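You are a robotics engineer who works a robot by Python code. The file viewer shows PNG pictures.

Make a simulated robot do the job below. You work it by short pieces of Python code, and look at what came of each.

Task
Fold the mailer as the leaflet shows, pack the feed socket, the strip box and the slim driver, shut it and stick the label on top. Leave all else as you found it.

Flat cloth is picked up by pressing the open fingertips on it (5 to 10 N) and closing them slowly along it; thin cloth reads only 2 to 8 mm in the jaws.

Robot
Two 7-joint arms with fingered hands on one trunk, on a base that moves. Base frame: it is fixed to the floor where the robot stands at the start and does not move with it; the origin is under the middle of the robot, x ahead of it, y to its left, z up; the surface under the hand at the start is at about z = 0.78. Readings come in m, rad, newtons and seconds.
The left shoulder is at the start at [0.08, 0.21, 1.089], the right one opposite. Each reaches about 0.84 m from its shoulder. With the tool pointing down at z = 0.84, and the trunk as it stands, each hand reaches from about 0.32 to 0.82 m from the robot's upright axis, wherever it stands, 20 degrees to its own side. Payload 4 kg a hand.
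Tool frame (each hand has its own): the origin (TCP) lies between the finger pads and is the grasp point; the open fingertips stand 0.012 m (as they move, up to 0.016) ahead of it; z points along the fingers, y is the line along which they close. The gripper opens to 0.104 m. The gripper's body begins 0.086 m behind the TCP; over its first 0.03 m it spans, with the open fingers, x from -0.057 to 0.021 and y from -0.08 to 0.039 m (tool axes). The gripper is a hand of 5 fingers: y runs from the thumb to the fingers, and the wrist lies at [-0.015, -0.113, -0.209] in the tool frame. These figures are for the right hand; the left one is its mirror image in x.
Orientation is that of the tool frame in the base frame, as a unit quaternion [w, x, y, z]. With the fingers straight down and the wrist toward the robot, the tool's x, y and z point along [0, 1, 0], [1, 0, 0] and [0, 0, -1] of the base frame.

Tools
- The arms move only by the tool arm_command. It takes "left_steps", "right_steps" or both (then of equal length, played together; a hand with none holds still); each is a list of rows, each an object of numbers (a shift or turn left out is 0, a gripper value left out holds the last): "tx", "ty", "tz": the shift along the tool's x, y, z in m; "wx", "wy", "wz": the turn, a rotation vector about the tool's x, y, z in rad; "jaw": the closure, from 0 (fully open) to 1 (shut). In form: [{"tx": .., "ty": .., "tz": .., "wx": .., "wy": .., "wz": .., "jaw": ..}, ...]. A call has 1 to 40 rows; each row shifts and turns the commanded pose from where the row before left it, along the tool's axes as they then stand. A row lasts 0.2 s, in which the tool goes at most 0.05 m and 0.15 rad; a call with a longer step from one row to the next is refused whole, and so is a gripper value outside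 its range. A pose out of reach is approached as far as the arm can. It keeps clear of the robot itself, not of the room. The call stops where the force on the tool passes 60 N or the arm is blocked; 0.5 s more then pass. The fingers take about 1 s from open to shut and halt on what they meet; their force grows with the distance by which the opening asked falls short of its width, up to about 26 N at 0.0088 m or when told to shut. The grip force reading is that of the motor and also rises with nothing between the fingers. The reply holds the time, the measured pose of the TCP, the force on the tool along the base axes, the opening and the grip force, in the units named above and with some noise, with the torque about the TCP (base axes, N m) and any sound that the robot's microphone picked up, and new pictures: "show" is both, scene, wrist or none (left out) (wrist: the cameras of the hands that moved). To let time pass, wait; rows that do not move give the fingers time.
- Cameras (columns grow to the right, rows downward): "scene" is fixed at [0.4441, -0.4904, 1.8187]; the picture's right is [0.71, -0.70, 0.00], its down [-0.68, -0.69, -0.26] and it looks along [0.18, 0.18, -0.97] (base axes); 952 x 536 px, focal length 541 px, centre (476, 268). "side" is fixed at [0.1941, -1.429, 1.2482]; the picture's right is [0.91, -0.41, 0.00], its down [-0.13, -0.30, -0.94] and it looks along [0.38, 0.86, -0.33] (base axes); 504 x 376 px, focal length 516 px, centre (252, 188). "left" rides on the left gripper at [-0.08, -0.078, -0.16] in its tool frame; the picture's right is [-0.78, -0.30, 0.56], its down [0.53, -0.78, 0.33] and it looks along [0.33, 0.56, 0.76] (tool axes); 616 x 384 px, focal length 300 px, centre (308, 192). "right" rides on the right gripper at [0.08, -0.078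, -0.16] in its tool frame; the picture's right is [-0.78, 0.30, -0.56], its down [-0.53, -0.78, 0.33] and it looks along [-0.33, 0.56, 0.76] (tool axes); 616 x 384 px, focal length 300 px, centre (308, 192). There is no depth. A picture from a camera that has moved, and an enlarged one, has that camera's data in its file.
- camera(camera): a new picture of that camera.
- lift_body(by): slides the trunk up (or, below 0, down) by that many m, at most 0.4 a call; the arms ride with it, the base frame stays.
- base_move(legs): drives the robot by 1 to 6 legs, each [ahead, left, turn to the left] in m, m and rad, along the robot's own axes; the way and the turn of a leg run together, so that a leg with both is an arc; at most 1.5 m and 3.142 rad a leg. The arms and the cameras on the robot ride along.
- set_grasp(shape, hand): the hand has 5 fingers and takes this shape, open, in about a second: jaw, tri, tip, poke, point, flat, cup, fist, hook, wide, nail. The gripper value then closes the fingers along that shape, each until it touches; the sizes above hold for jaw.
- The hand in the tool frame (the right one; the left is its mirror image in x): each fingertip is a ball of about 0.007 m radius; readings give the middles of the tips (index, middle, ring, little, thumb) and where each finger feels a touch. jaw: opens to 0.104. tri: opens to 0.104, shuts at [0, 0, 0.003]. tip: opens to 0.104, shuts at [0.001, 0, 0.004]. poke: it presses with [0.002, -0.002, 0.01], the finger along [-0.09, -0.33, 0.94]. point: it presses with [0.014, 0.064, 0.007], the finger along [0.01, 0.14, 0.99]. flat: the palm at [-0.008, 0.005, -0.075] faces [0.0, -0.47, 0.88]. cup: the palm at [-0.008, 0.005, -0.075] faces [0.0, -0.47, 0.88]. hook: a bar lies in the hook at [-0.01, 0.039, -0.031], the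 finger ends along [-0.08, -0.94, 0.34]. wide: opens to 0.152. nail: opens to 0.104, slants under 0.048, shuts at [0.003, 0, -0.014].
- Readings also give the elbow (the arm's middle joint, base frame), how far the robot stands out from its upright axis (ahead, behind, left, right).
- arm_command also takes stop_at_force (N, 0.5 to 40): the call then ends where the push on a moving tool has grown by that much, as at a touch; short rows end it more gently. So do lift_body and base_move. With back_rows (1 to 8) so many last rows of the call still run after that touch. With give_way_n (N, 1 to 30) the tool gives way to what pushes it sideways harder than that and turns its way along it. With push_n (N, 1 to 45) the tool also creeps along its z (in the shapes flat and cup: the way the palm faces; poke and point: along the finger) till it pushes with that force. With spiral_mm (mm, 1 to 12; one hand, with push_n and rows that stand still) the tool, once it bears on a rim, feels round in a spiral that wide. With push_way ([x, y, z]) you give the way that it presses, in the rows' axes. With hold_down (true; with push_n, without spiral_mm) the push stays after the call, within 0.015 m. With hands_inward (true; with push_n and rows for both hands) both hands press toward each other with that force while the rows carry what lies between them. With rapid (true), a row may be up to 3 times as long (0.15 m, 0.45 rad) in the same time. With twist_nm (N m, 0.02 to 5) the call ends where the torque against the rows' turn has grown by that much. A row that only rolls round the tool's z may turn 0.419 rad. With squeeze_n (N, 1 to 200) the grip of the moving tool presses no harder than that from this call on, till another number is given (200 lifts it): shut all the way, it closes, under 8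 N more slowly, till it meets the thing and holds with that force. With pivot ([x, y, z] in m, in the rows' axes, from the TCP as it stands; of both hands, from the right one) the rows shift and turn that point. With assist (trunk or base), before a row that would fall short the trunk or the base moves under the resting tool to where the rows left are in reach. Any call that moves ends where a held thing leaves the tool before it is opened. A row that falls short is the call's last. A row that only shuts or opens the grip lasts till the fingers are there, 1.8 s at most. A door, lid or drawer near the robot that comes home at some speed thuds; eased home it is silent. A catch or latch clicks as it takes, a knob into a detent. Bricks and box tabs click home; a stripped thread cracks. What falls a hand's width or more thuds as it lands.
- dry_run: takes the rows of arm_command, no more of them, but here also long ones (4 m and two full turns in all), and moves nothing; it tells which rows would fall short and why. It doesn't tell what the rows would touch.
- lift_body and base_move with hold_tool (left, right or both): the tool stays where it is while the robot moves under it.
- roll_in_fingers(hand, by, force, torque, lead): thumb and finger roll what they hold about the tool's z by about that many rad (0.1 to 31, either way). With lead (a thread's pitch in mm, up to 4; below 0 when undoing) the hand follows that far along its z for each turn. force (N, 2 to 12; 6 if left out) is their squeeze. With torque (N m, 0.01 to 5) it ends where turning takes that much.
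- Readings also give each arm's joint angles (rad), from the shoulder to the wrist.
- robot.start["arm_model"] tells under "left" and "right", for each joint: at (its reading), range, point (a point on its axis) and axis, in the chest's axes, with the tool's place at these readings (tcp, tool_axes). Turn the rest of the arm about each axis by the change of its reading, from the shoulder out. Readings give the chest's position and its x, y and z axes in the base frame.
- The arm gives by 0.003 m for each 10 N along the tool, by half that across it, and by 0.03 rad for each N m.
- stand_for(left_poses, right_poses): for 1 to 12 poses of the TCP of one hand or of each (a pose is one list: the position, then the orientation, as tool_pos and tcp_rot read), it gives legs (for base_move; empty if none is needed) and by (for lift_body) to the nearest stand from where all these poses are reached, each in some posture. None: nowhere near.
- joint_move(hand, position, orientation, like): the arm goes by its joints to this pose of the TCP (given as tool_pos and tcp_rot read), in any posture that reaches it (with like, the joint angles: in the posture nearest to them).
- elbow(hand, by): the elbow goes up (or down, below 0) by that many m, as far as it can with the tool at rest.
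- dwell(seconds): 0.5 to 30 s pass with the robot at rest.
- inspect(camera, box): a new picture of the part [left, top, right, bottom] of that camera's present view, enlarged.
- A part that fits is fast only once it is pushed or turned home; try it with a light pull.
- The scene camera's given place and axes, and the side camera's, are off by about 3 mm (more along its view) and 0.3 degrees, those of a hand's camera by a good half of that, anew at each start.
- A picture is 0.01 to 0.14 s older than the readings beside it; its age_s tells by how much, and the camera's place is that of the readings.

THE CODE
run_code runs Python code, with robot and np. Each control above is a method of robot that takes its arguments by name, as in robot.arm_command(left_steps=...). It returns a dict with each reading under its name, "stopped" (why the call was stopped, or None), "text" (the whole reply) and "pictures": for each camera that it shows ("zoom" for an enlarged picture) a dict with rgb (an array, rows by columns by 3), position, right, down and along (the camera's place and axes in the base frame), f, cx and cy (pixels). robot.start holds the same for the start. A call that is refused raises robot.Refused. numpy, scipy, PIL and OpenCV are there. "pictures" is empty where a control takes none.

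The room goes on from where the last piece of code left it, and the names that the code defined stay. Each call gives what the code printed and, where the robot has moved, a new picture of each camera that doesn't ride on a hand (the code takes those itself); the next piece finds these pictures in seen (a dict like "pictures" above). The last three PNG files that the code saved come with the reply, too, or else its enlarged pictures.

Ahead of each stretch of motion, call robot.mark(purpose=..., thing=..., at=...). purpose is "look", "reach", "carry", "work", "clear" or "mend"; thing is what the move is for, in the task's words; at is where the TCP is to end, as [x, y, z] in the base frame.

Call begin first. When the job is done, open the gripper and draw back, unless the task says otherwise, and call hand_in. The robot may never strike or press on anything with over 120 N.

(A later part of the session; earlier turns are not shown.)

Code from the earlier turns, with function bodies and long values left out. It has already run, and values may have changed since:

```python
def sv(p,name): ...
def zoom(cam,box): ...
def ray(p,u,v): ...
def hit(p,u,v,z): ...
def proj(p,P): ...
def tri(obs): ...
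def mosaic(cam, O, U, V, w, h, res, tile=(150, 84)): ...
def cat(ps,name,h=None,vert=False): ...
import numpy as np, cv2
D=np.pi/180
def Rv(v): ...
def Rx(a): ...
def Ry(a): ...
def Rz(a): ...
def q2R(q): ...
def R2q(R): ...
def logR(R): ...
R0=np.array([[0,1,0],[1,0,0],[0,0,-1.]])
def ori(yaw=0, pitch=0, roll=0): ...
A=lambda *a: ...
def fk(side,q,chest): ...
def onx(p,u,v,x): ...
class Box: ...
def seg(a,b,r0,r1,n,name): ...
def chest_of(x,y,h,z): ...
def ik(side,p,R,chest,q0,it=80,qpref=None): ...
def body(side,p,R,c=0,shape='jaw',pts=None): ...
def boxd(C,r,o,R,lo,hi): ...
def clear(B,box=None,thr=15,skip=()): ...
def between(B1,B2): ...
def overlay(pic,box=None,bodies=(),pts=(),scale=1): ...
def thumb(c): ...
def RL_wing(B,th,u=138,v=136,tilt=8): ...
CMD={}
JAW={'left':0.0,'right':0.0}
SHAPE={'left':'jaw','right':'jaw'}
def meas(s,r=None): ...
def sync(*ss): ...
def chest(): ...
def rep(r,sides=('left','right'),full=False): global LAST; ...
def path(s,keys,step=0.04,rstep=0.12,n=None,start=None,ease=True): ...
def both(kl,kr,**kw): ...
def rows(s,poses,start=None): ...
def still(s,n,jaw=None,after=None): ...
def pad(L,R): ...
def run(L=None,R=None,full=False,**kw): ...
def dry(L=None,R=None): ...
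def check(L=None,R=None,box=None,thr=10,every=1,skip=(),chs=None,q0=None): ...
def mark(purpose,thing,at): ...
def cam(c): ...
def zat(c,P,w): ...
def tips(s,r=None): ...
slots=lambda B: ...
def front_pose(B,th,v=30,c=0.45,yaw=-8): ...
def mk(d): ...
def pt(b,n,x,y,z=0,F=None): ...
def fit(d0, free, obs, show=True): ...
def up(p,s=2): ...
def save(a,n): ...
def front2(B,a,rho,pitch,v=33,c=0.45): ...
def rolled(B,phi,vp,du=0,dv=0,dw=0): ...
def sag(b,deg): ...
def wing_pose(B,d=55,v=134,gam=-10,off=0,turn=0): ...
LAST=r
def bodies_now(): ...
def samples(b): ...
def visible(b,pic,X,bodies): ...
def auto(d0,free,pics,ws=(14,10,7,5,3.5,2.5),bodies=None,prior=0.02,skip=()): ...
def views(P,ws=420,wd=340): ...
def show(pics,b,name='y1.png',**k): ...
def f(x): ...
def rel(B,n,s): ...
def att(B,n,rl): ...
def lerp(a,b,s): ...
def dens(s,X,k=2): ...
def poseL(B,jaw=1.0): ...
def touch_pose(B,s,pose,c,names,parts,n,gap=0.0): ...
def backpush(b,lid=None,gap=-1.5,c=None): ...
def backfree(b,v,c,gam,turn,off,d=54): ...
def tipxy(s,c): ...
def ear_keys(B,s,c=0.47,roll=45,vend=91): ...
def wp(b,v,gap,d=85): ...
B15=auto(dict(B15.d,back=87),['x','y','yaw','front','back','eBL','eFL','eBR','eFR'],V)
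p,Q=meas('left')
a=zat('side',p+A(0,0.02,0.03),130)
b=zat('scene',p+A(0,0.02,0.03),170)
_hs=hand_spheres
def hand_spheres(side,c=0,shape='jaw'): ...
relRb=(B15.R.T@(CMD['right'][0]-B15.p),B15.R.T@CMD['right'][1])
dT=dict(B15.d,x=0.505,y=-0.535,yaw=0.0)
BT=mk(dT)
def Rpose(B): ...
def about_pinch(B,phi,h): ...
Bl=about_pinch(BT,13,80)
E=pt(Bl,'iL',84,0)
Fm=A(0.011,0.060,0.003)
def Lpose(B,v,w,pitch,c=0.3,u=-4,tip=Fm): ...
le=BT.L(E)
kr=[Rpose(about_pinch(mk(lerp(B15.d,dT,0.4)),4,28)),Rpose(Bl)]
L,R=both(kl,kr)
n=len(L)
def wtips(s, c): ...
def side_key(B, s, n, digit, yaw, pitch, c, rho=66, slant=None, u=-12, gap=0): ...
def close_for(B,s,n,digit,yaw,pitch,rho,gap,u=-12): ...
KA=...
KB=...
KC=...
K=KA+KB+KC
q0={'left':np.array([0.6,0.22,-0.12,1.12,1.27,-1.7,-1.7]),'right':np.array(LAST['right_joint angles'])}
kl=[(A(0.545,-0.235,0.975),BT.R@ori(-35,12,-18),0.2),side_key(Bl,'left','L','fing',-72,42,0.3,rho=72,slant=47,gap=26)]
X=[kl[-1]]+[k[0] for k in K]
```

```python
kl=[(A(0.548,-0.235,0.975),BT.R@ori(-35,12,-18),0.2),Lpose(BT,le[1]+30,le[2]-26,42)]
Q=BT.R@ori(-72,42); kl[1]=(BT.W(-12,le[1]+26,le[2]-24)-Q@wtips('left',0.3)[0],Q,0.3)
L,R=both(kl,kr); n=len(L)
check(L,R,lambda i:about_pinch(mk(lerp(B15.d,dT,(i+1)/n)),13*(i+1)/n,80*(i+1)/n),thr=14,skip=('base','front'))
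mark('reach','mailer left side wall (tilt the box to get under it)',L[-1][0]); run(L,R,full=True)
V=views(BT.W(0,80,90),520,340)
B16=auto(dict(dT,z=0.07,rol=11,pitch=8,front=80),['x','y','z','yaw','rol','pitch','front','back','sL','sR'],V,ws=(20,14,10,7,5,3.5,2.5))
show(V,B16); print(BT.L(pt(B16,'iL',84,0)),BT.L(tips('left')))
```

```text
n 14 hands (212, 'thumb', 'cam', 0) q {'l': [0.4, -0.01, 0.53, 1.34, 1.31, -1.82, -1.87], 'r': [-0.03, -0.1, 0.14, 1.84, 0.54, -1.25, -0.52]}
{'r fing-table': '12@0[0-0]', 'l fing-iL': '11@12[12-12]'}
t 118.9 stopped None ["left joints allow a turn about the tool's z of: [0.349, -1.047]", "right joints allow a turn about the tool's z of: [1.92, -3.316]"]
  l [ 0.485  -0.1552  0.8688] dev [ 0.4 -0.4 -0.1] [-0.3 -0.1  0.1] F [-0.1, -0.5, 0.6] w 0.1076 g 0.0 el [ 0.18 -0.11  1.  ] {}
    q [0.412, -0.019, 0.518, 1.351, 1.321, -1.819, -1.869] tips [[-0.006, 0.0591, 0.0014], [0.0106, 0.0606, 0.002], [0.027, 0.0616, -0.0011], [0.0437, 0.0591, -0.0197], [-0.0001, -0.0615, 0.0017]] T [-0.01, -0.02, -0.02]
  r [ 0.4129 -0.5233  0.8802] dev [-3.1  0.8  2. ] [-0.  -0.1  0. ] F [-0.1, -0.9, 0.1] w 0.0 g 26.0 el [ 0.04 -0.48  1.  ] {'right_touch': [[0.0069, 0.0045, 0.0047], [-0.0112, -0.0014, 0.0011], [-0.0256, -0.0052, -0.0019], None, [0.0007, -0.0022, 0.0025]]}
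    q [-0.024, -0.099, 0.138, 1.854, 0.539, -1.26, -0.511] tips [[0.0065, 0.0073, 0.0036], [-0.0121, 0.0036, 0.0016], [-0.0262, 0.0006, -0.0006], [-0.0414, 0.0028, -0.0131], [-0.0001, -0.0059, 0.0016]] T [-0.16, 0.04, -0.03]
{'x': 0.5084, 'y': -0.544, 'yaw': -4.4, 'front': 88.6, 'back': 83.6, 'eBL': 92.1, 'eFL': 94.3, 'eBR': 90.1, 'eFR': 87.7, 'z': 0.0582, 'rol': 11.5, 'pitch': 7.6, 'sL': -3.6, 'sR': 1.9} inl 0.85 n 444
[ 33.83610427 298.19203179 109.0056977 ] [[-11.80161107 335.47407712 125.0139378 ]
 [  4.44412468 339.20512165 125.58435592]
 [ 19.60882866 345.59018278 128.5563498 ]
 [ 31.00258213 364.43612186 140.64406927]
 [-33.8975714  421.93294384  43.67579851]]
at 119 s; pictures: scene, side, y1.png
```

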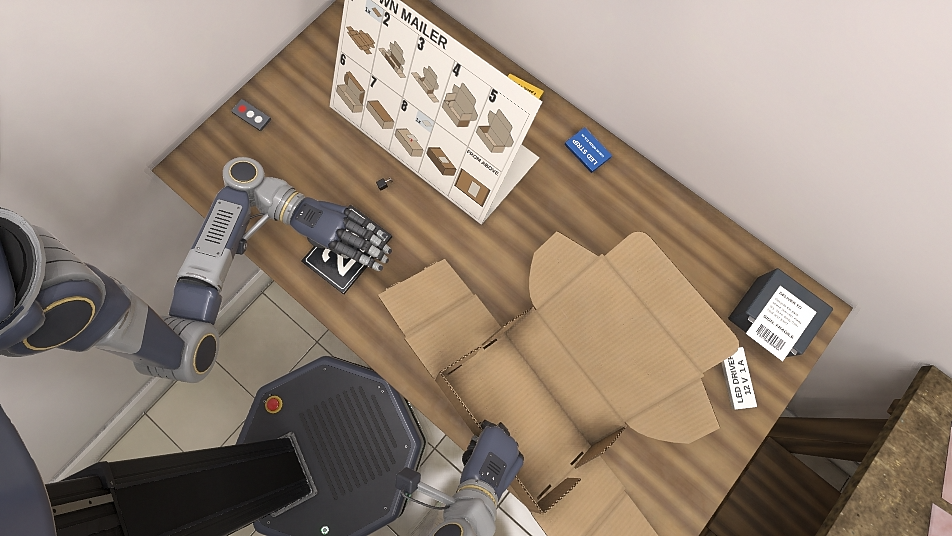

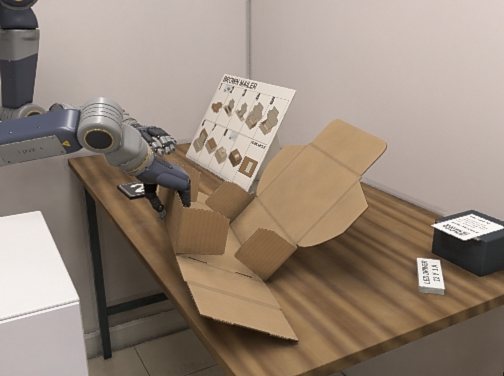

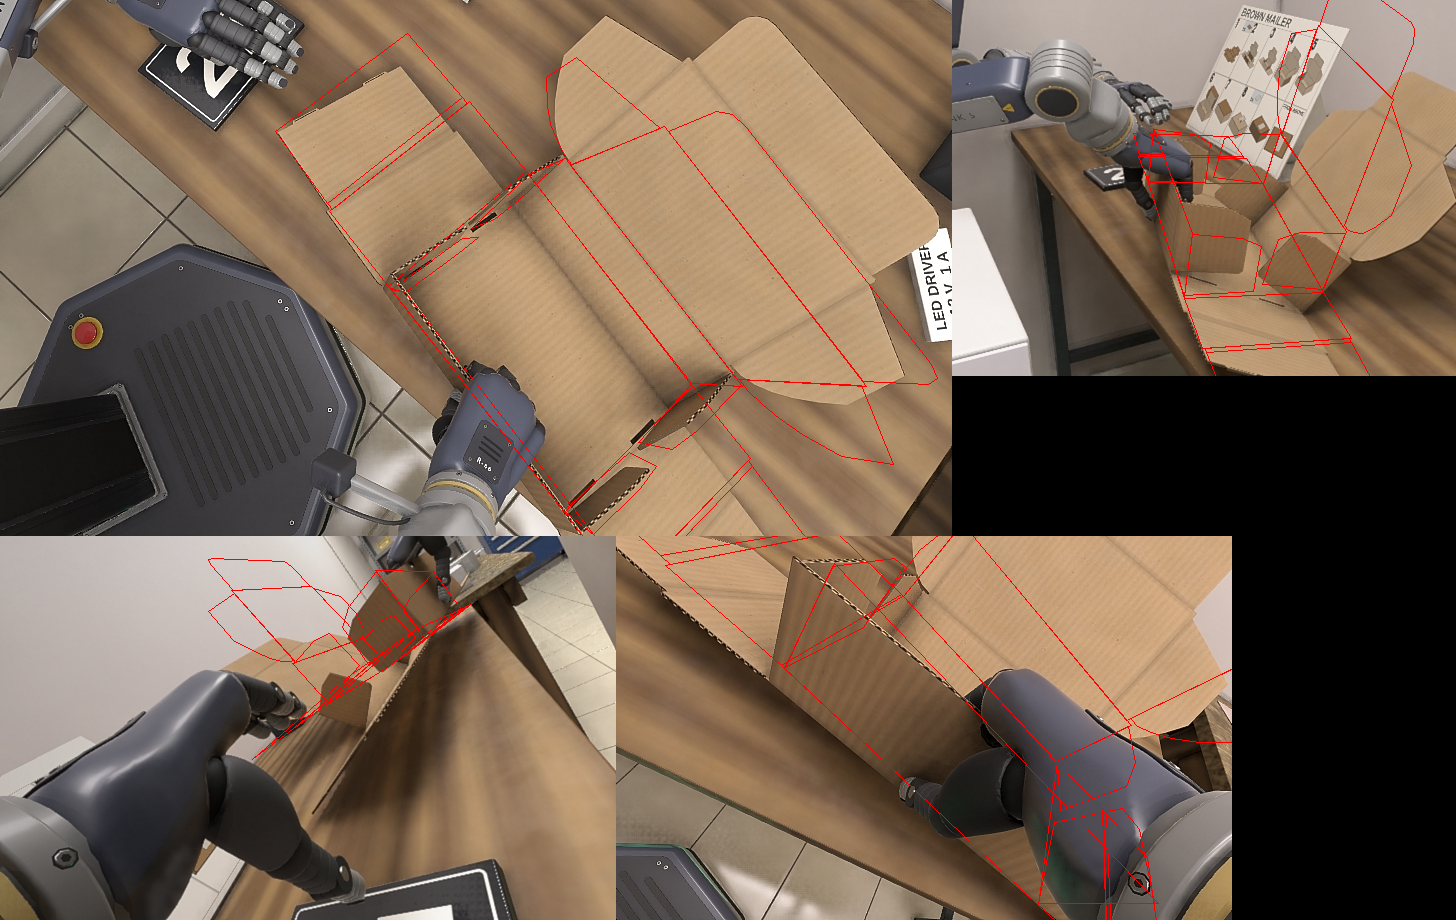

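```python
B16=auto(dict(dT,x=0.487,y=-0.54,yaw=-4,z=0.04,rol=3,pitch=26,front=72,back=75),['x','y','z','yaw','rol','pitch','front','back','sL','sR'],V,ws=(25,20,14,10,7,5,3.5,2.5))
show(V,B16); print([BT.L(pt(B16,'iL',84,y)).round() for y in(-81,0,81)],BT.L(tips('left')).round()); print(rel(B16,'front','right'))
```

```text
{'x': 0.4909, 'y': -0.542, 'yaw': -7.3, 'front': 75.2, 'back': 71.7, 'eBL': 92.1, 'eFL': 94.3, 'eBR': 90.1, 'eFR': 87.7, 'z': 0.0407, 'rol': 1.1, 'pitch': 26.5, 'sL': -0.3, 'sR': -0.1} inl 0.95 n 766
[array([100., 294.,   9.]), array([ 28., 303.,  45.]), array([-44., 312.,  81.])] [[-12. 335. 125.]
 [  4. 339. 126.]
 [ 20. 346. 129.]
 [ 31. 364. 141.]
 [-34. 422.  44.]]
(array([ 0.01725781, -0.00893201, -0.00557535]), array([[ 0.1436495 ,  0.23448792, -0.96144695],
       [-0.94256372, -0.26362454, -0.20512372],
       [-0.30156004,  0.93569093,  0.18315027]]))
at 119 s; pictures: y1.png
```

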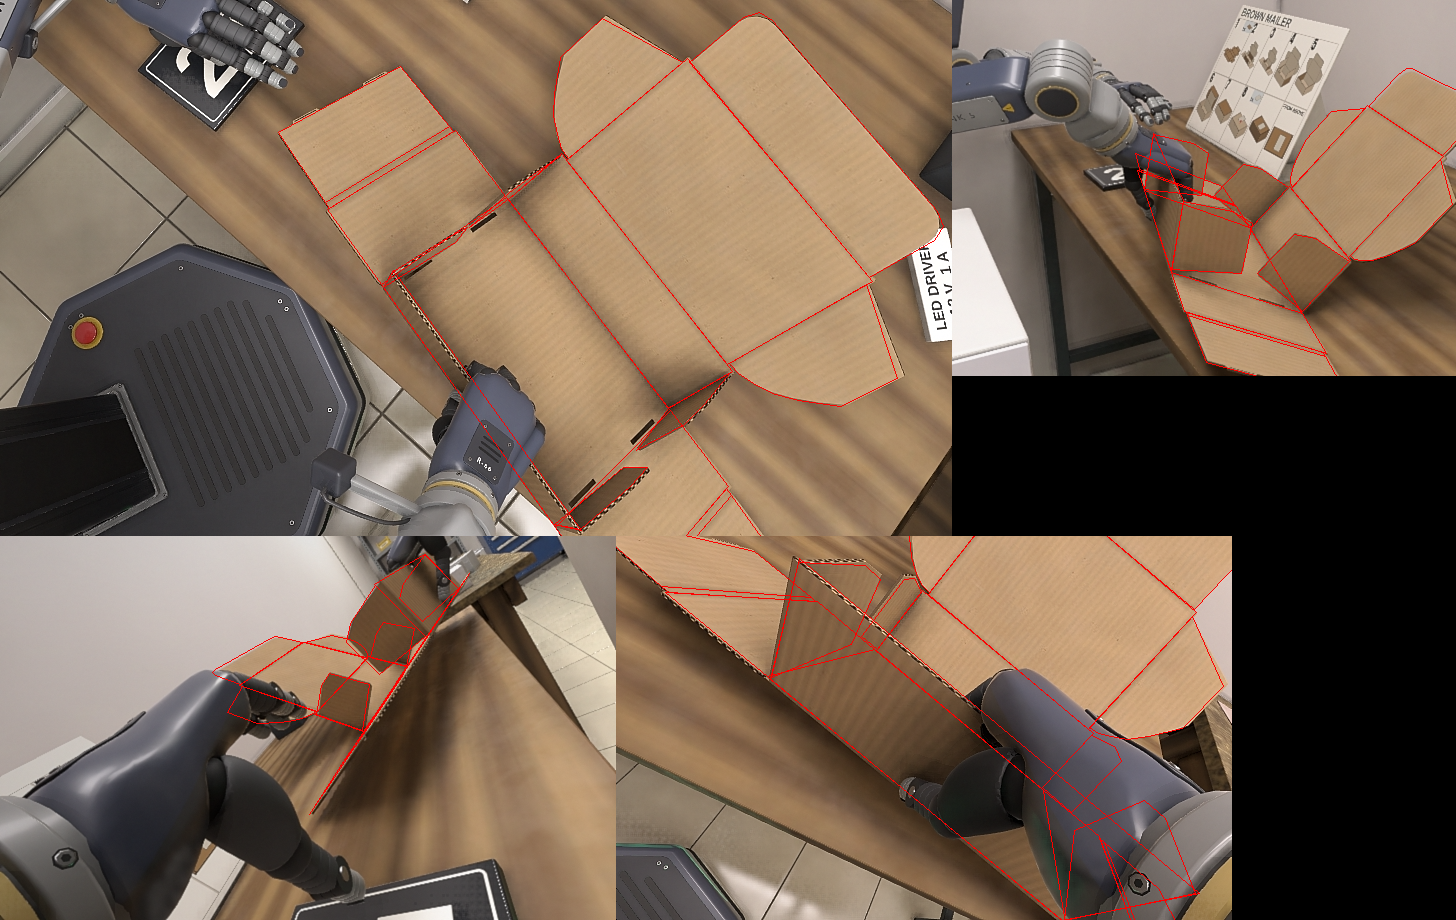

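```python
sync()
cT=0.62; Tt=A(0,-0.0365,0.0025)
def thumb_edge(B,n,yy,Q,al=40,dep=17,gap=0,g=1):
    R,o=B.frames()['i'+n]; E=o+R@A(84,yy,-2.5)/1000; v=A(B.R[0,1],B.R[1,1],0)*g; v/=np.linalg.norm(v); w=A(0,0,1)
    f=-v*np.sin(al*D)-w*np.cos(al*D); m=-v*np.cos(al*D)+w*np.sin(al*D)
    return E+f*dep/1000-m*(9+gap)/1000-Q@Tt
Q=Rz(-5)@ori(-70,42)
p1=thumb_edge(B16,'L',35,Q,gap=22); p2=thumb_edge(B16,'L',35,Q,gap=2)
print(BT.L(pt(B16,'iL',84,35)),BT.L(p2+Q@Tt))
L=path('left',[(p1+A(0,0.004,0.012),Q,0.58),(p2,Q,cT)],step=0.015)
check(L,None,B16,thr=14,skip=('base','front')); dry(L)
dS=dict(dT,x=0.503,y=-0.541,yaw=-4,front=86,back=74,sL=22); BS=mk(dS)
pR=pt(BS,'front',17.3,-9,-3.5); print(pR,CMD['right'][0])
p3=thumb_edge(BS,'L',25,Q,dep=15,gap=0); print(BT.L(p3+Q@Tt))
```

```text
[ -3.16061983 307.11400508  60.85106571] [ -4.60154569 304.81253782  38.52052866]
n 9 hands (231, 'fing', 'fing', 8) q {'l': [0.22, -0.03, 0.32, 1.29, 1.41, -1.48, -1.87], 'r': [-0.02, -0.11, 0.14, 1.85, 0.54, -1.25, -0.52]}
{'l thumb-iL': '0@8[7-8]'}
DRY every row is in reach
left fingertips at the last pose, as now bent (base frame): [[0.512, -0.301, 0.885], [0.529, -0.299, 0.886], [0.544, -0.292, 0.889], [0.556, -0.274, 0.902], [0.495, -0.212, 0.806]]
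[ 0.41215292 -0.52562538  0.79951371] [ 0.4129 -0.5233  0.8802]
[ -6.14593837 293.09999474  47.83547204]
at 119 s; pictures: scene, side
```

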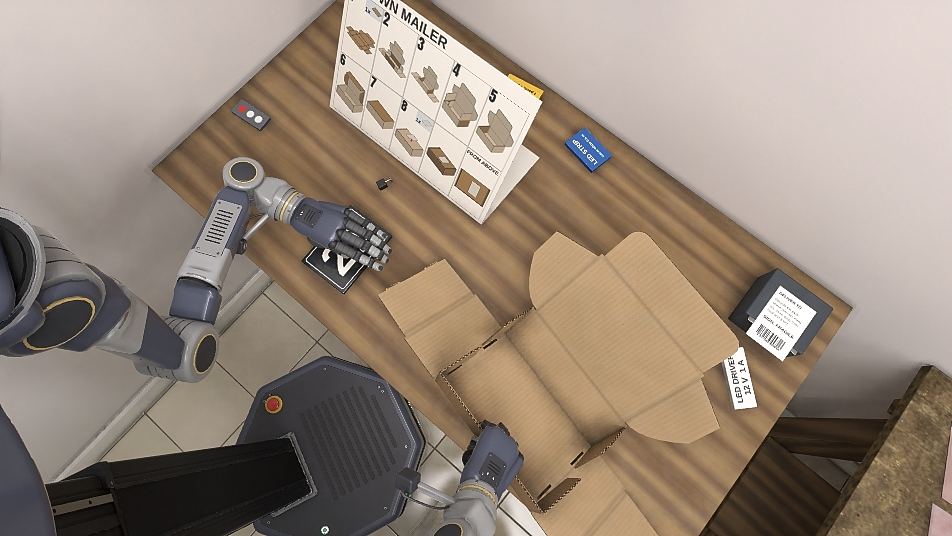

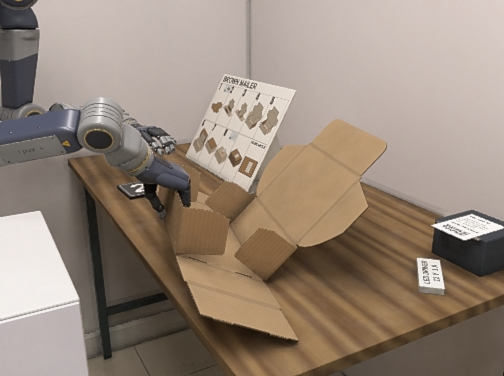

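```python
mark('reach','mailer left side wall',L[-1][0]); run(L,full=True)
a=overlay(zat('left',pt(B16,'iL',84,35),260),B16)
L2,R2=both([(p3,Q,cT)],[(pR+A(0,0,0.001),Rz(2)@CMD['right'][1],1.0)],step=0.011)
mark('work','mailer left side wall',L2[-1][0]); run(L2,R2,full=True)
V=views(BT.W(0,80,60),520,340)
B17=auto(dS,['x','y','z','yaw','rol','pitch','front','back','sL','iL'],V,ws=(20,14,10,7,5,3.5,2.5))
show(V,B17); save(a,'y2.png')
```

```text
t 121.2 stopped None ["left joints allow a turn about the tool's z of: [1.571, -1.571]"]
  l [ 0.5064 -0.2548  0.8486] dev [-0.6 -0.   1.3] [ 0.3  0.  -0.2] F [-0.2, 0.2, 0.1] w 0.0597 g 3.8 el [ 0.18 -0.1   1.  ] {}
    q [0.22, -0.038, 0.316, 1.302, 1.405, -1.485, -1.866] tips [[-0.0057, 0.0366, 0.0044], [0.0114, 0.0367, 0.0036], [0.0271, 0.0367, 0.0003], [0.0429, 0.0395, -0.0124], [0.0001, -0.0376, 0.0027]] T [0.02, -0.02, 0.0]
  r [ 0.4124 -0.5236  0.8805] dev [-0.5 -0.3  0.3] [-0.   0.2 -0.1] F [-0.3, -1.2, -1.5] w 0.0004 g 25.9 el [ 0.04 -0.48  1.  ] {'right_touch': [[0.0084, 0.0041, 0.0044], [-0.0086, -0.0011, 0.0008], [-0.0249, -0.005, -0.0005], None, [-0.0002, -0.0018, 0.0019]]}
    q [-0.024, -0.101, 0.138, 1.855, 0.539, -1.26, -0.51] tips [[0.0067, 0.0072, 0.0036], [-0.0093, 0.0036, 0.0023], [-0.0278, -0.0002, 0.0003], [-0.0414, 0.0028, -0.0131], [-0.0001, -0.0059, 0.0016]] T [-0.14, 0.07, -0.1]
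t 123.5 stopped None ["left joints allow a turn about the tool's z of: [1.745, -1.571]", "right joints allow a turn about the tool's z of: [2.618, -2.793]"]
  l [ 0.5052 -0.2662  0.8559] dev [-0.2  0.3 -0.7] [ 0.1  0.1 -0.1] F [-0.1, 0.4, -1.1] w 0.0585 g 0.1 el [ 0.17 -0.1   1.  ] {'left_touch': [None, None, None, None, [-0.0021, -0.0343, -0.0101]]}
    q [0.199, -0.058, 0.29, 1.349, 1.419, -1.447, -1.829] tips [[-0.0057, 0.0366, 0.0044], [0.0114, 0.0367, 0.0036], [0.0271, 0.0367, 0.0003], [0.0429, 0.0395, -0.0124], [-0.0002, -0.0369, 0.0028]] T [-0.03, -0.02, -0.01]
  r [ 0.4137 -0.526   0.801 ] dev [ 1.5 -0.4  0.5] [-0.1  0.2 -0.2] F [0.9, 0.4, 1.6] w 0.0 g 25.8 el [ 0.03 -0.48  1.  ] {'right_touch': [[0.0056, 0.0023, 0.004], [-0.0093, -0.0018, 0.0034], [-0.0258, -0.0058, -0.0006], None, [-0.0011, -0.0029, 0.0023]]}
    q [-0.023, -0.12, 0.143, 1.606, 0.625, -1.056, -0.712] tips [[0.005, 0.0063, 0.0043], [-0.01, 0.0025, 0.0025], [-0.0268, 0.0005, -0.001], [-0.0414, 0.0028, -0.0131], [0.0, -0.0074, 0.003]] T [-0.06, -0.04, -0.1]
{'x': 0.5013, 'y': -0.5435, 'yaw': -5.2, 'front': 84.9, 'back': 71.5, 'eBL': 92.1, 'eFL': 94.3, 'eBR': 90.1, 'eFR': 87.7, 'sL': 13.0, 'z': 0.0018, 'rol': 0.5, 'pitch': -0.2, 'iL': 10.9} inl 0.94 n 759
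at 123 s; pictures: scene, side, y1.png, y2.png
```

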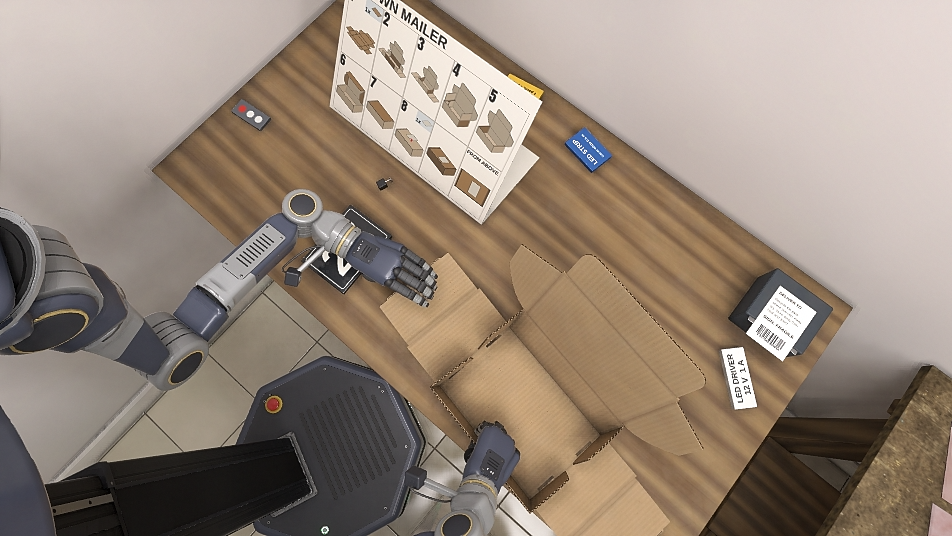

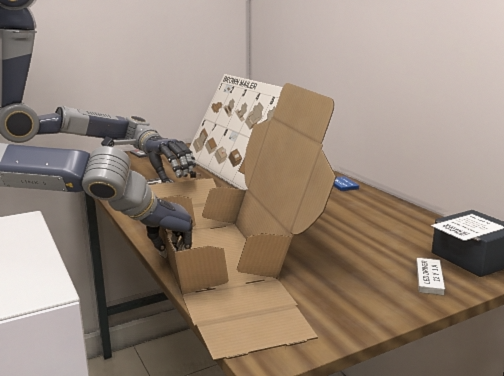

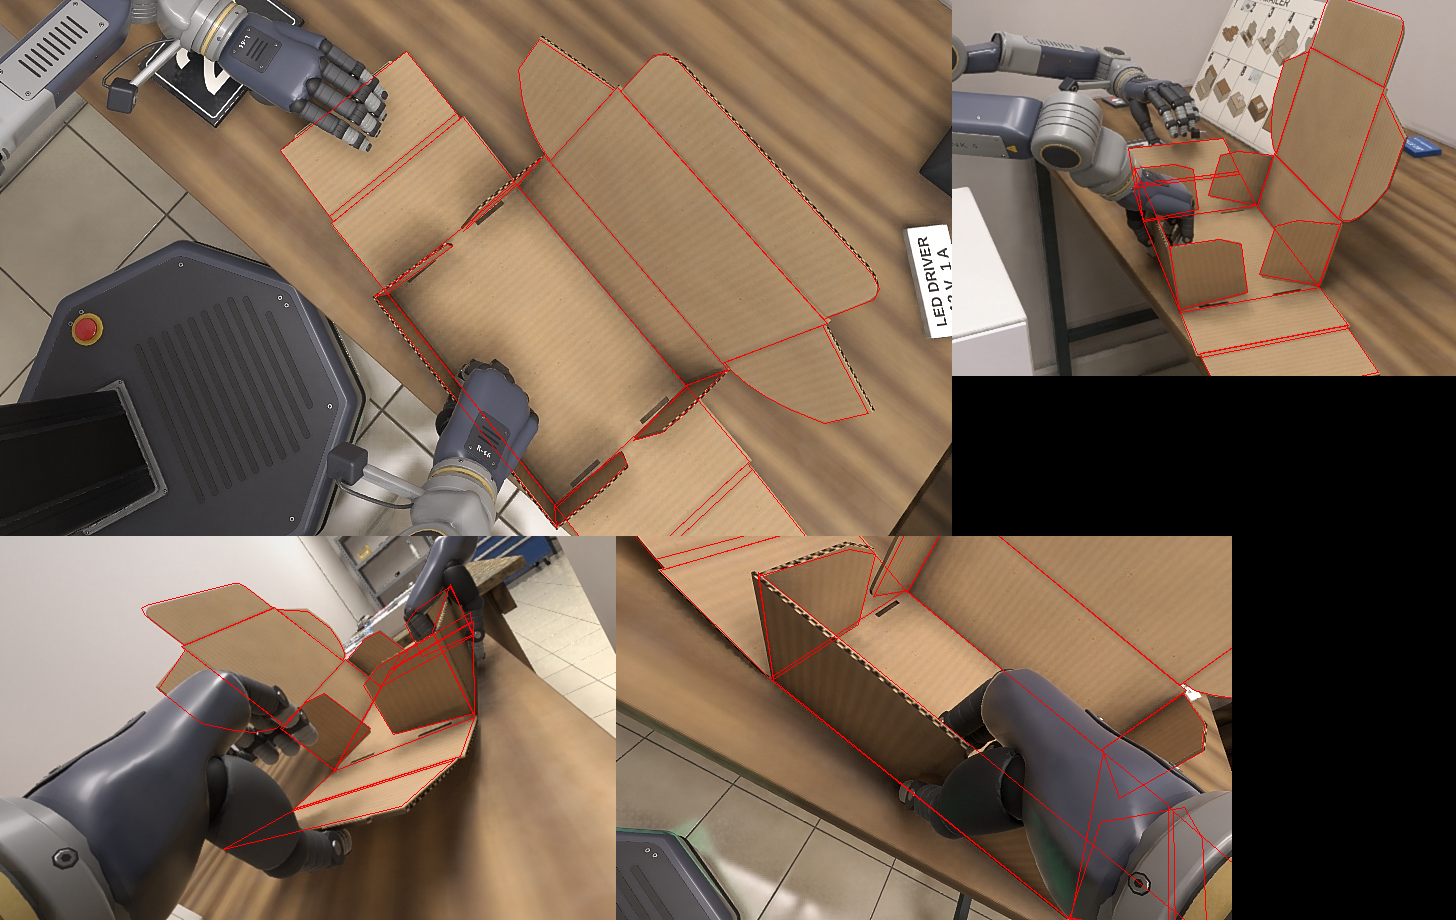

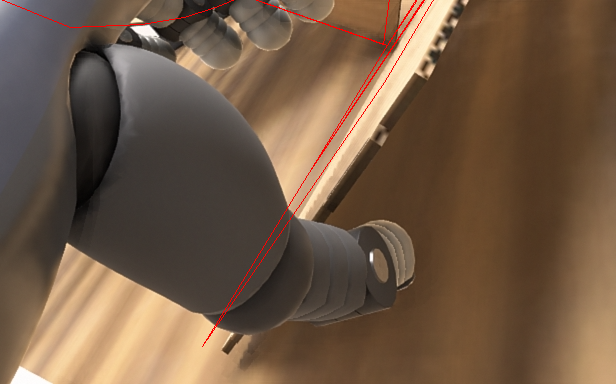

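```python
def downway(s): return [round(float(x),4) for x in CMD[s][1].T@A(0,0,-1)]
mark('work','mailer (hold down)',CMD['right'][0]-A(0,0,0.005))
run(R=still('right',5),push_n=14,push_way=downway('right'),hold_down=True,full=True)
V=views(BT.W(0,80,60),520,340)
B17=auto(dict(B17.d,z=0,rol=0,pitch=0),['x','y','yaw','front','back','sL','iL'],V,ws=(8,5,3.5,2.5))
def thumb_key(B,n,Q,yy=15,rho=68,al=40,g=1):
    R,o=B.frames()['i'+n]; ang=B.a['s'+n]+B.a['i'+n]
    pe=thumb_edge(B,n,yy,Q,al=al,dep=84-rho,g=g); pf=o+R@A(rho,yy,-10.5)/1000-Q@Tt
    k=np.clip((ang-(90-al)+5)/10,0,1); return (pe*(1-k)+pf*k,Q,cT)
st_=[(19,15,42),(27,20,42),(37,24,41),(48,26,39),(60,27,36),(75,27,32),(90,28,28),(92,40,26)]
Ks=[B17.w(sL=a,iL=i) for a,i,p in st_]
K=[thumb_key(b,'L',Rz(-5)@ori(-70,p),yy=25,rho=69 if a<30 else 67) for b,(a,i,p) in zip(Ks,st_)]
print(B17.L(CMD['left'][0]),[B17.L(k[0]).round().tolist() for k in K])
check(K,None,lambda i:Ks[i],thr=12,skip=('base','front'))
L=path('left',K,step=0.016); dry(L)
```

```text
t 124.8 stopped None ["right joints allow a turn about the tool's z of: [2.793, -2.618]"]
  l [ 0.5044 -0.2658  0.8566] dev [-1.   0.7 -0. ] [ 0.1  0.1 -0.1] F [0.2, -0.2, -0.5] w 0.0574 g 0.0 el [ 0.17 -0.1   1.  ] {'left_mean force': [0.01, 0.23, -0.64], 'left_touch': [None, None, None, None, [-0.0012, -0.0329, -0.0082]]}
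    q [0.199, -0.056, 0.29, 1.347, 1.419, -1.447, -1.831] tips [[-0.0057, 0.0366, 0.0044], [0.0114, 0.0367, 0.0036], [0.0271, 0.0367, 0.0003], [0.0429, 0.0395, -0.0124], [-0.0005, -0.0358, 0.0026]] T [-0.01, -0.01, -0.01]
  r [ 0.4141 -0.5251  0.7982] dev [ 1.9  0.5 -2.3] [-0.  -0.  -0.3] F [-2.2, -0.3, 13.4] w 0.0 g 26.1 el [ 0.03 -0.48  1.  ] {'right_mean force': [-1.72, 0.33, 10.66], 'right_touch': [[0.0076, 0.0017, 0.0041], [-0.01, -0.0019, 0.002], [-0.0258, -0.0059, -0.0002], None, [0.0003, -0.0033, 0.0022]]}
    q [-0.021, -0.117, 0.143, 1.592, 0.63, -1.045, -0.721] tips [[0.0058, 0.0052, 0.0033], [-0.0109, 0.0017, 0.0008], [-0.0273, -0.0011, -0.001], [-0.0414, 0.0028, -0.0131], [0.0014, -0.0075, 0.0023]] T [-0.05, 0.01, -0.14]
{'x': 0.5012, 'y': -0.544, 'yaw': -5.2, 'front': 84.5, 'back': 71.8, 'eBL': 92.1, 'eFL': 94.3, 'eBR': 90.1, 'eFR': 87.7, 'sL': 13.7, 'z': 0, 'rol': 0, 'pitch': 0, 'iL': 12.2} inl 0.94 n 763
[-20.92786961 276.75756663  74.11660124] [[-16.0, 268.0, 86.0], [-16.0, 250.0, 114.0], [-16.0, 226.0, 138.0], [-16.0, 199.0, 159.0], [-15.0, 167.0, 174.0], [-15.0, 125.0, 182.0], [-14.0, 80.0, 179.0], [-14.0, 60.0, 171.0]]
n 8 hands (85, 'thumb', 'fing', 7) q {'l': [-0.22, 0.17, -0.15, 1.64, 0.73, -0.94, -0.78], 'r': [-0.02, -0.11, 0.15, 1.59, 0.63, -1.06, -0.72]}
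{'l thumb-iL': '-1@0[0-7]', 'r thumb-table': '11@0[0-7]', 'r fing-table': '8@0[0-7]'}
DRY every row is in reach
left fingertips at the last pose, as now bent (base frame): [[0.493, -0.517, 0.965], [0.51, -0.513, 0.965], [0.525, -0.508, 0.969], [0.54, -0.501, 0.981], [0.483, -0.453, 0.934]]
at 125 s; pictures: scene, side, 421_zoom.png, 423_zoom.png
```

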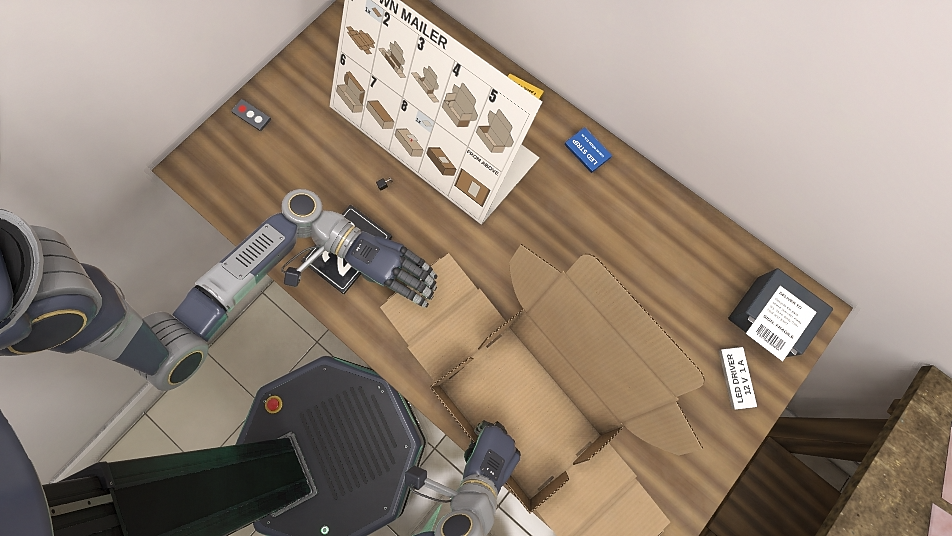

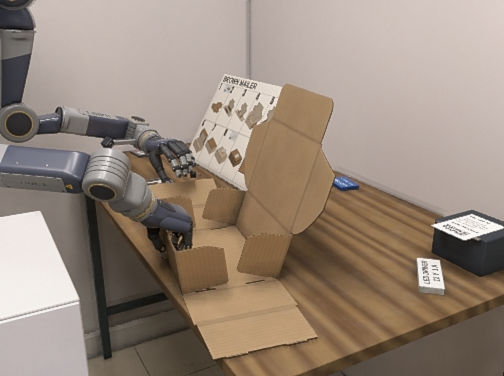

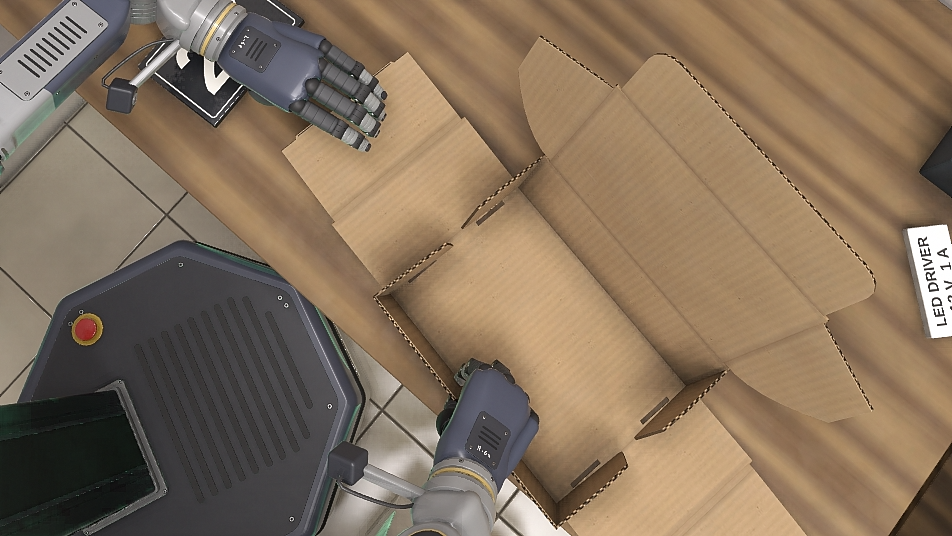

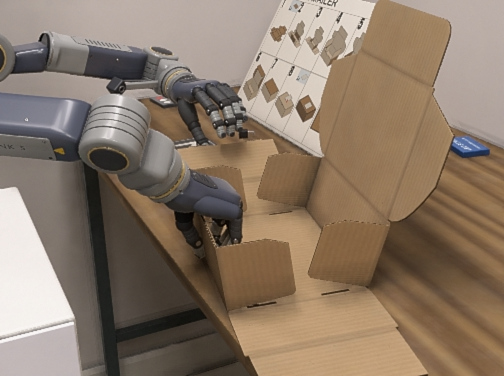

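```python
L=path('left',K[:4],step=0.014)
mark('work','mailer left side wall',L[-1][0]); run(L)
V=views(BT.W(0,80,60),480,320)
B18=auto(dict(B17.d,sL=48,iL=26),['x','y','yaw','front','back','sL','iL'],V)
print(rel(B18,'iL','left')[0],(tips('left')[4]-B18.frames()['iL'][1])@B18.frames()['iL'][0]*1000)
show(V,B18)
```

```text
t 127.9 stopped None ["left joints allow a turn about the tool's z of: [4.712, -2.094]"]
  l [ 0.5028 -0.3452  0.9408] dev [-0.8 -1.2 -0.4] [-0.1 -0.1 -0.2] F [0.1, 1.5, 0.6] w 0.0579 g 0.1 el [ 0.17 -0.09  1.  ] {'left_touch': [None, None, None, None, [-0.0022, -0.0301, 0.0055]]}
  r [ 0.4141 -0.5252  0.7982] dev [ 1.9  0.4 -2.3] [-0.  -0.  -0.3] F [-1.4, -0.7, 12.4] w 0.0 g 26.2 el [ 0.03 -0.48  1.  ] {'right_touch': [[0.0071, 0.0015, 0.0043], [-0.0093, -0.0016, 0.0028], [-0.026, -0.006, 0.0007], None, [-0.0002, -0.0018, 0.002]]}
{'x': 0.5013, 'y': -0.544, 'yaw': -5.3, 'front': 84.3, 'back': 71.7, 'eBL': 92.1, 'eFL': 94.3, 'eBR': 90.1, 'eFR': 87.7, 'sL': 51.4, 'z': 0, 'rol': 0, 'pitch': 0, 'iL': 17.8} inl 0.95 n 716
[0.07944109 0.01686969 0.02365677] [63.76054988 26.27985658 -8.71125958]
at 128 s; pictures: scene, side, y1.png
```

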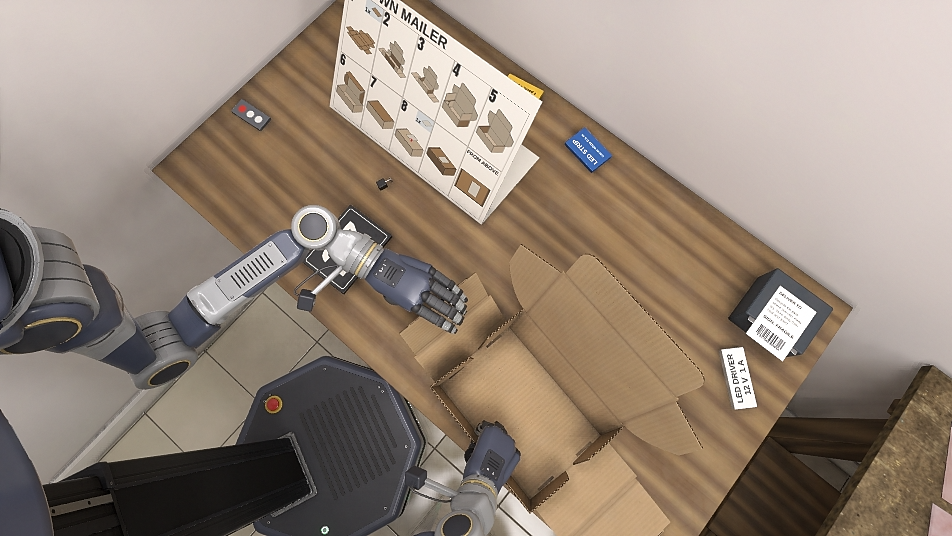

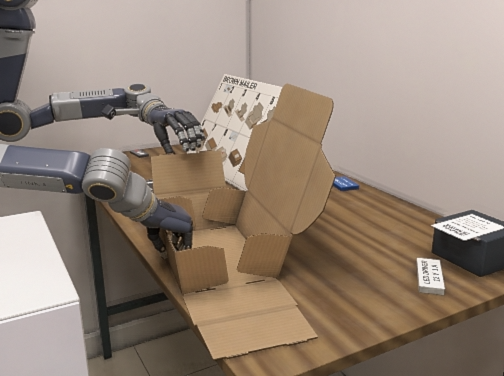

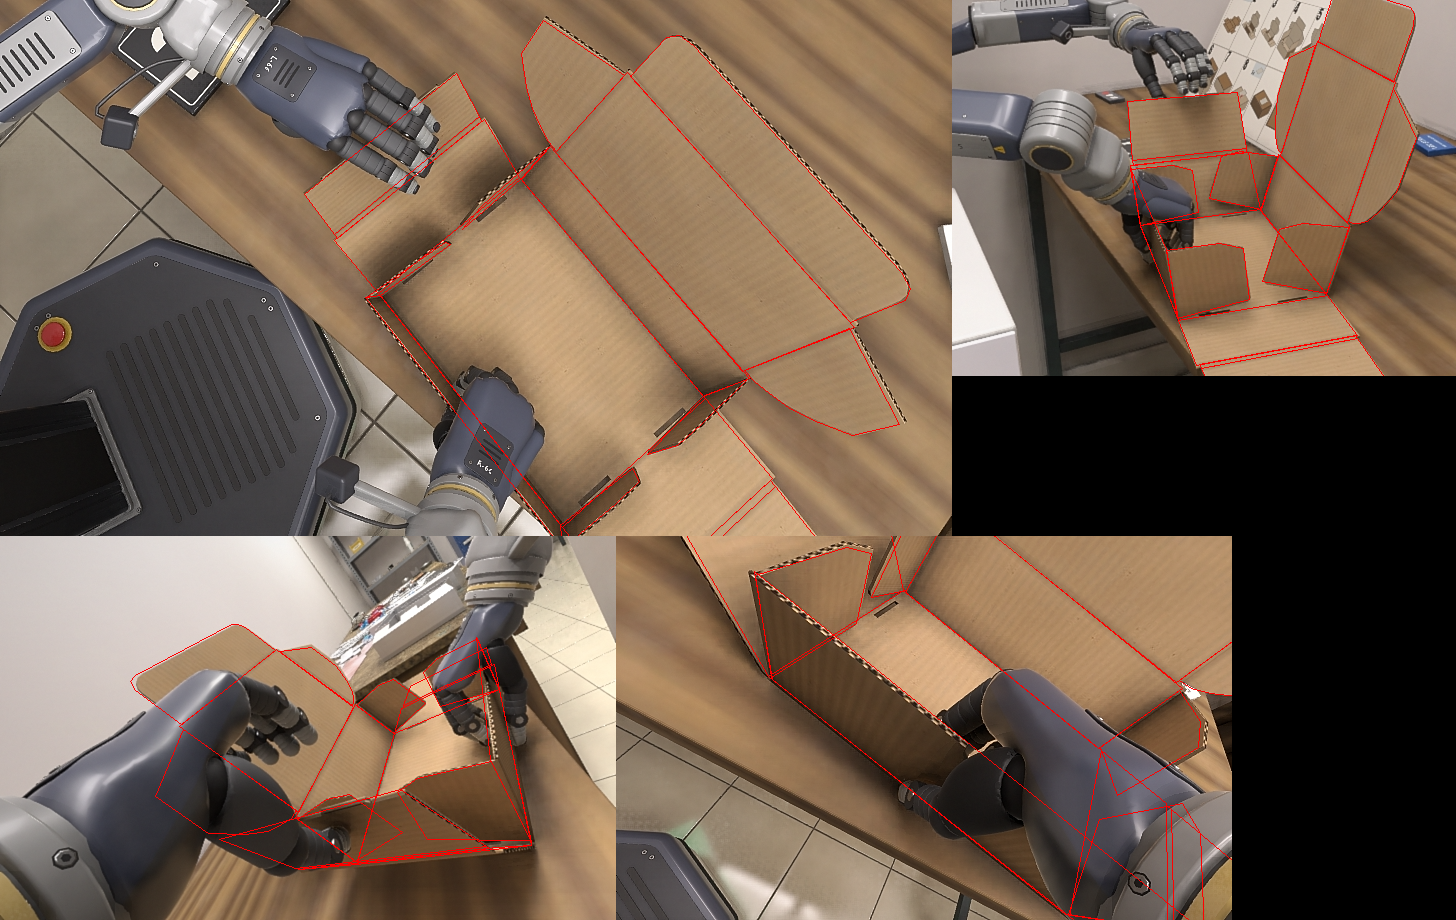

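```python
st_=[(63,19,36),(77,20,33),(90,21,30),(92,38,28)]
Ks=[B18.w(sL=a,iL=i) for a,i,p in st_]
K=[thumb_key(b,'L',Rz(-5)@ori(-70,p),yy=25,rho=65) for b,(a,i,p) in zip(Ks,st_)]
L=path('left',K,step=0.018)
mark('work','mailer left side wall',L[-1][0]); run(L)
V=views(BT.W(0,80,60),480,320)
B19=auto(dict(B18.d,sL=91,iL=38),['x','y','yaw','front','back','sL','iL'],V)
show(V,B19)
st_=[(88,18,30),(72,10,33),(58,6,36),(47,4,38)]
K=[thumb_key(B18.w(sL=a,iL=i),'L',Rz(-5)@ori(-70,p),yy=25,rho=65) for a,i,p in st_]
L=path('left',K,step=0.025)
mark('clear','mailer left side wall',L[-1][0]); run(L)
V=views(BT.W(0,80,60),480,320)
B20=auto(dict(B19.d,sL=58,iL=8),['x','y','yaw','front','back','sL','iL','eBL','eFL'],V,ws=(20,14,10,7,5,3.5,2.5))
show(V,B20,'y2.png')
```

```text
t 130.2 stopped None ["left joints allow a turn about the tool's z of: [3.316, -4.363]"]
  l [ 0.4925 -0.4786  0.9531] dev [-0.6 -0.2 -0.8] [ 0.  -0.3 -0.5] F [0.6, 3.2, 0.5] w 0.0596 g 0.1 el [ 0.23 -0.11  1.  ] {'left_touch': [None, None, None, None, [-0.0021, -0.0379, 0.0104]]}
  r [ 0.4141 -0.5252  0.7981] dev [ 1.9  0.4 -2.4] [-0.  -0.  -0.3] F [-1.9, -1.0, 11.8] w 0.0 g 26.4 el [ 0.03 -0.48  1.  ] {'right_touch': [[0.0072, 0.0019, 0.004], [-0.0088, -0.0021, 0.0023], [-0.0256, -0.0078, -0.0003], None, [0.0001, -0.0024, 0.0019]]}
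{'x': 0.501, 'y': -0.5453, 'yaw': -5.1, 'front': 84.5, 'back': 71.9, 'eBL': 92.1, 'eFL': 94.3, 'eBR': 90.1, 'eFR': 87.7, 'sL': 92.6, 'z': 0, 'rol': 0, 'pitch': 0, 'iL': 34.5} inl 0.88 n 636
t 132.3 stopped None ["left joints allow a turn about the tool's z of: [4.538, -1.571]"]
  l [ 0.5066 -0.3225  0.9223] dev [ 0.3 -1.   1.3] [-0.  -0.1 -0.2] F [-0.2, 0.1, -0.1] w 0.0576 g 0.0 el [ 0.16 -0.09  1.  ] {}
  r [ 0.414  -0.5252  0.798 ] dev [ 1.8  0.4 -2.5] [ 0.2 -0.  -0.3] F [-2.5, -0.6, 12.1] w 0.0 g 25.8 el [ 0.03 -0.48  1.  ] {'right_touch': [[0.007, 0.0024, 0.0038], [-0.0094, -0.0017, 0.003], [-0.0256, -0.006, -0.0001], None, [0.0001, -0.003, 0.0016]]}
{'x': 0.5016, 'y': -0.5441, 'yaw': -5.2, 'front': 85.2, 'back': 72.0, 'eBL': 90.9, 'eFL': 94.4, 'eBR': 90.1, 'eFR': 87.7, 'sL': 57.8, 'z': 0, 'rol': 0, 'pitch': 0, 'iL': 3.7} inl 0.94 n 706
at 132 s; pictures: scene, side, y1.png, y2.png
```

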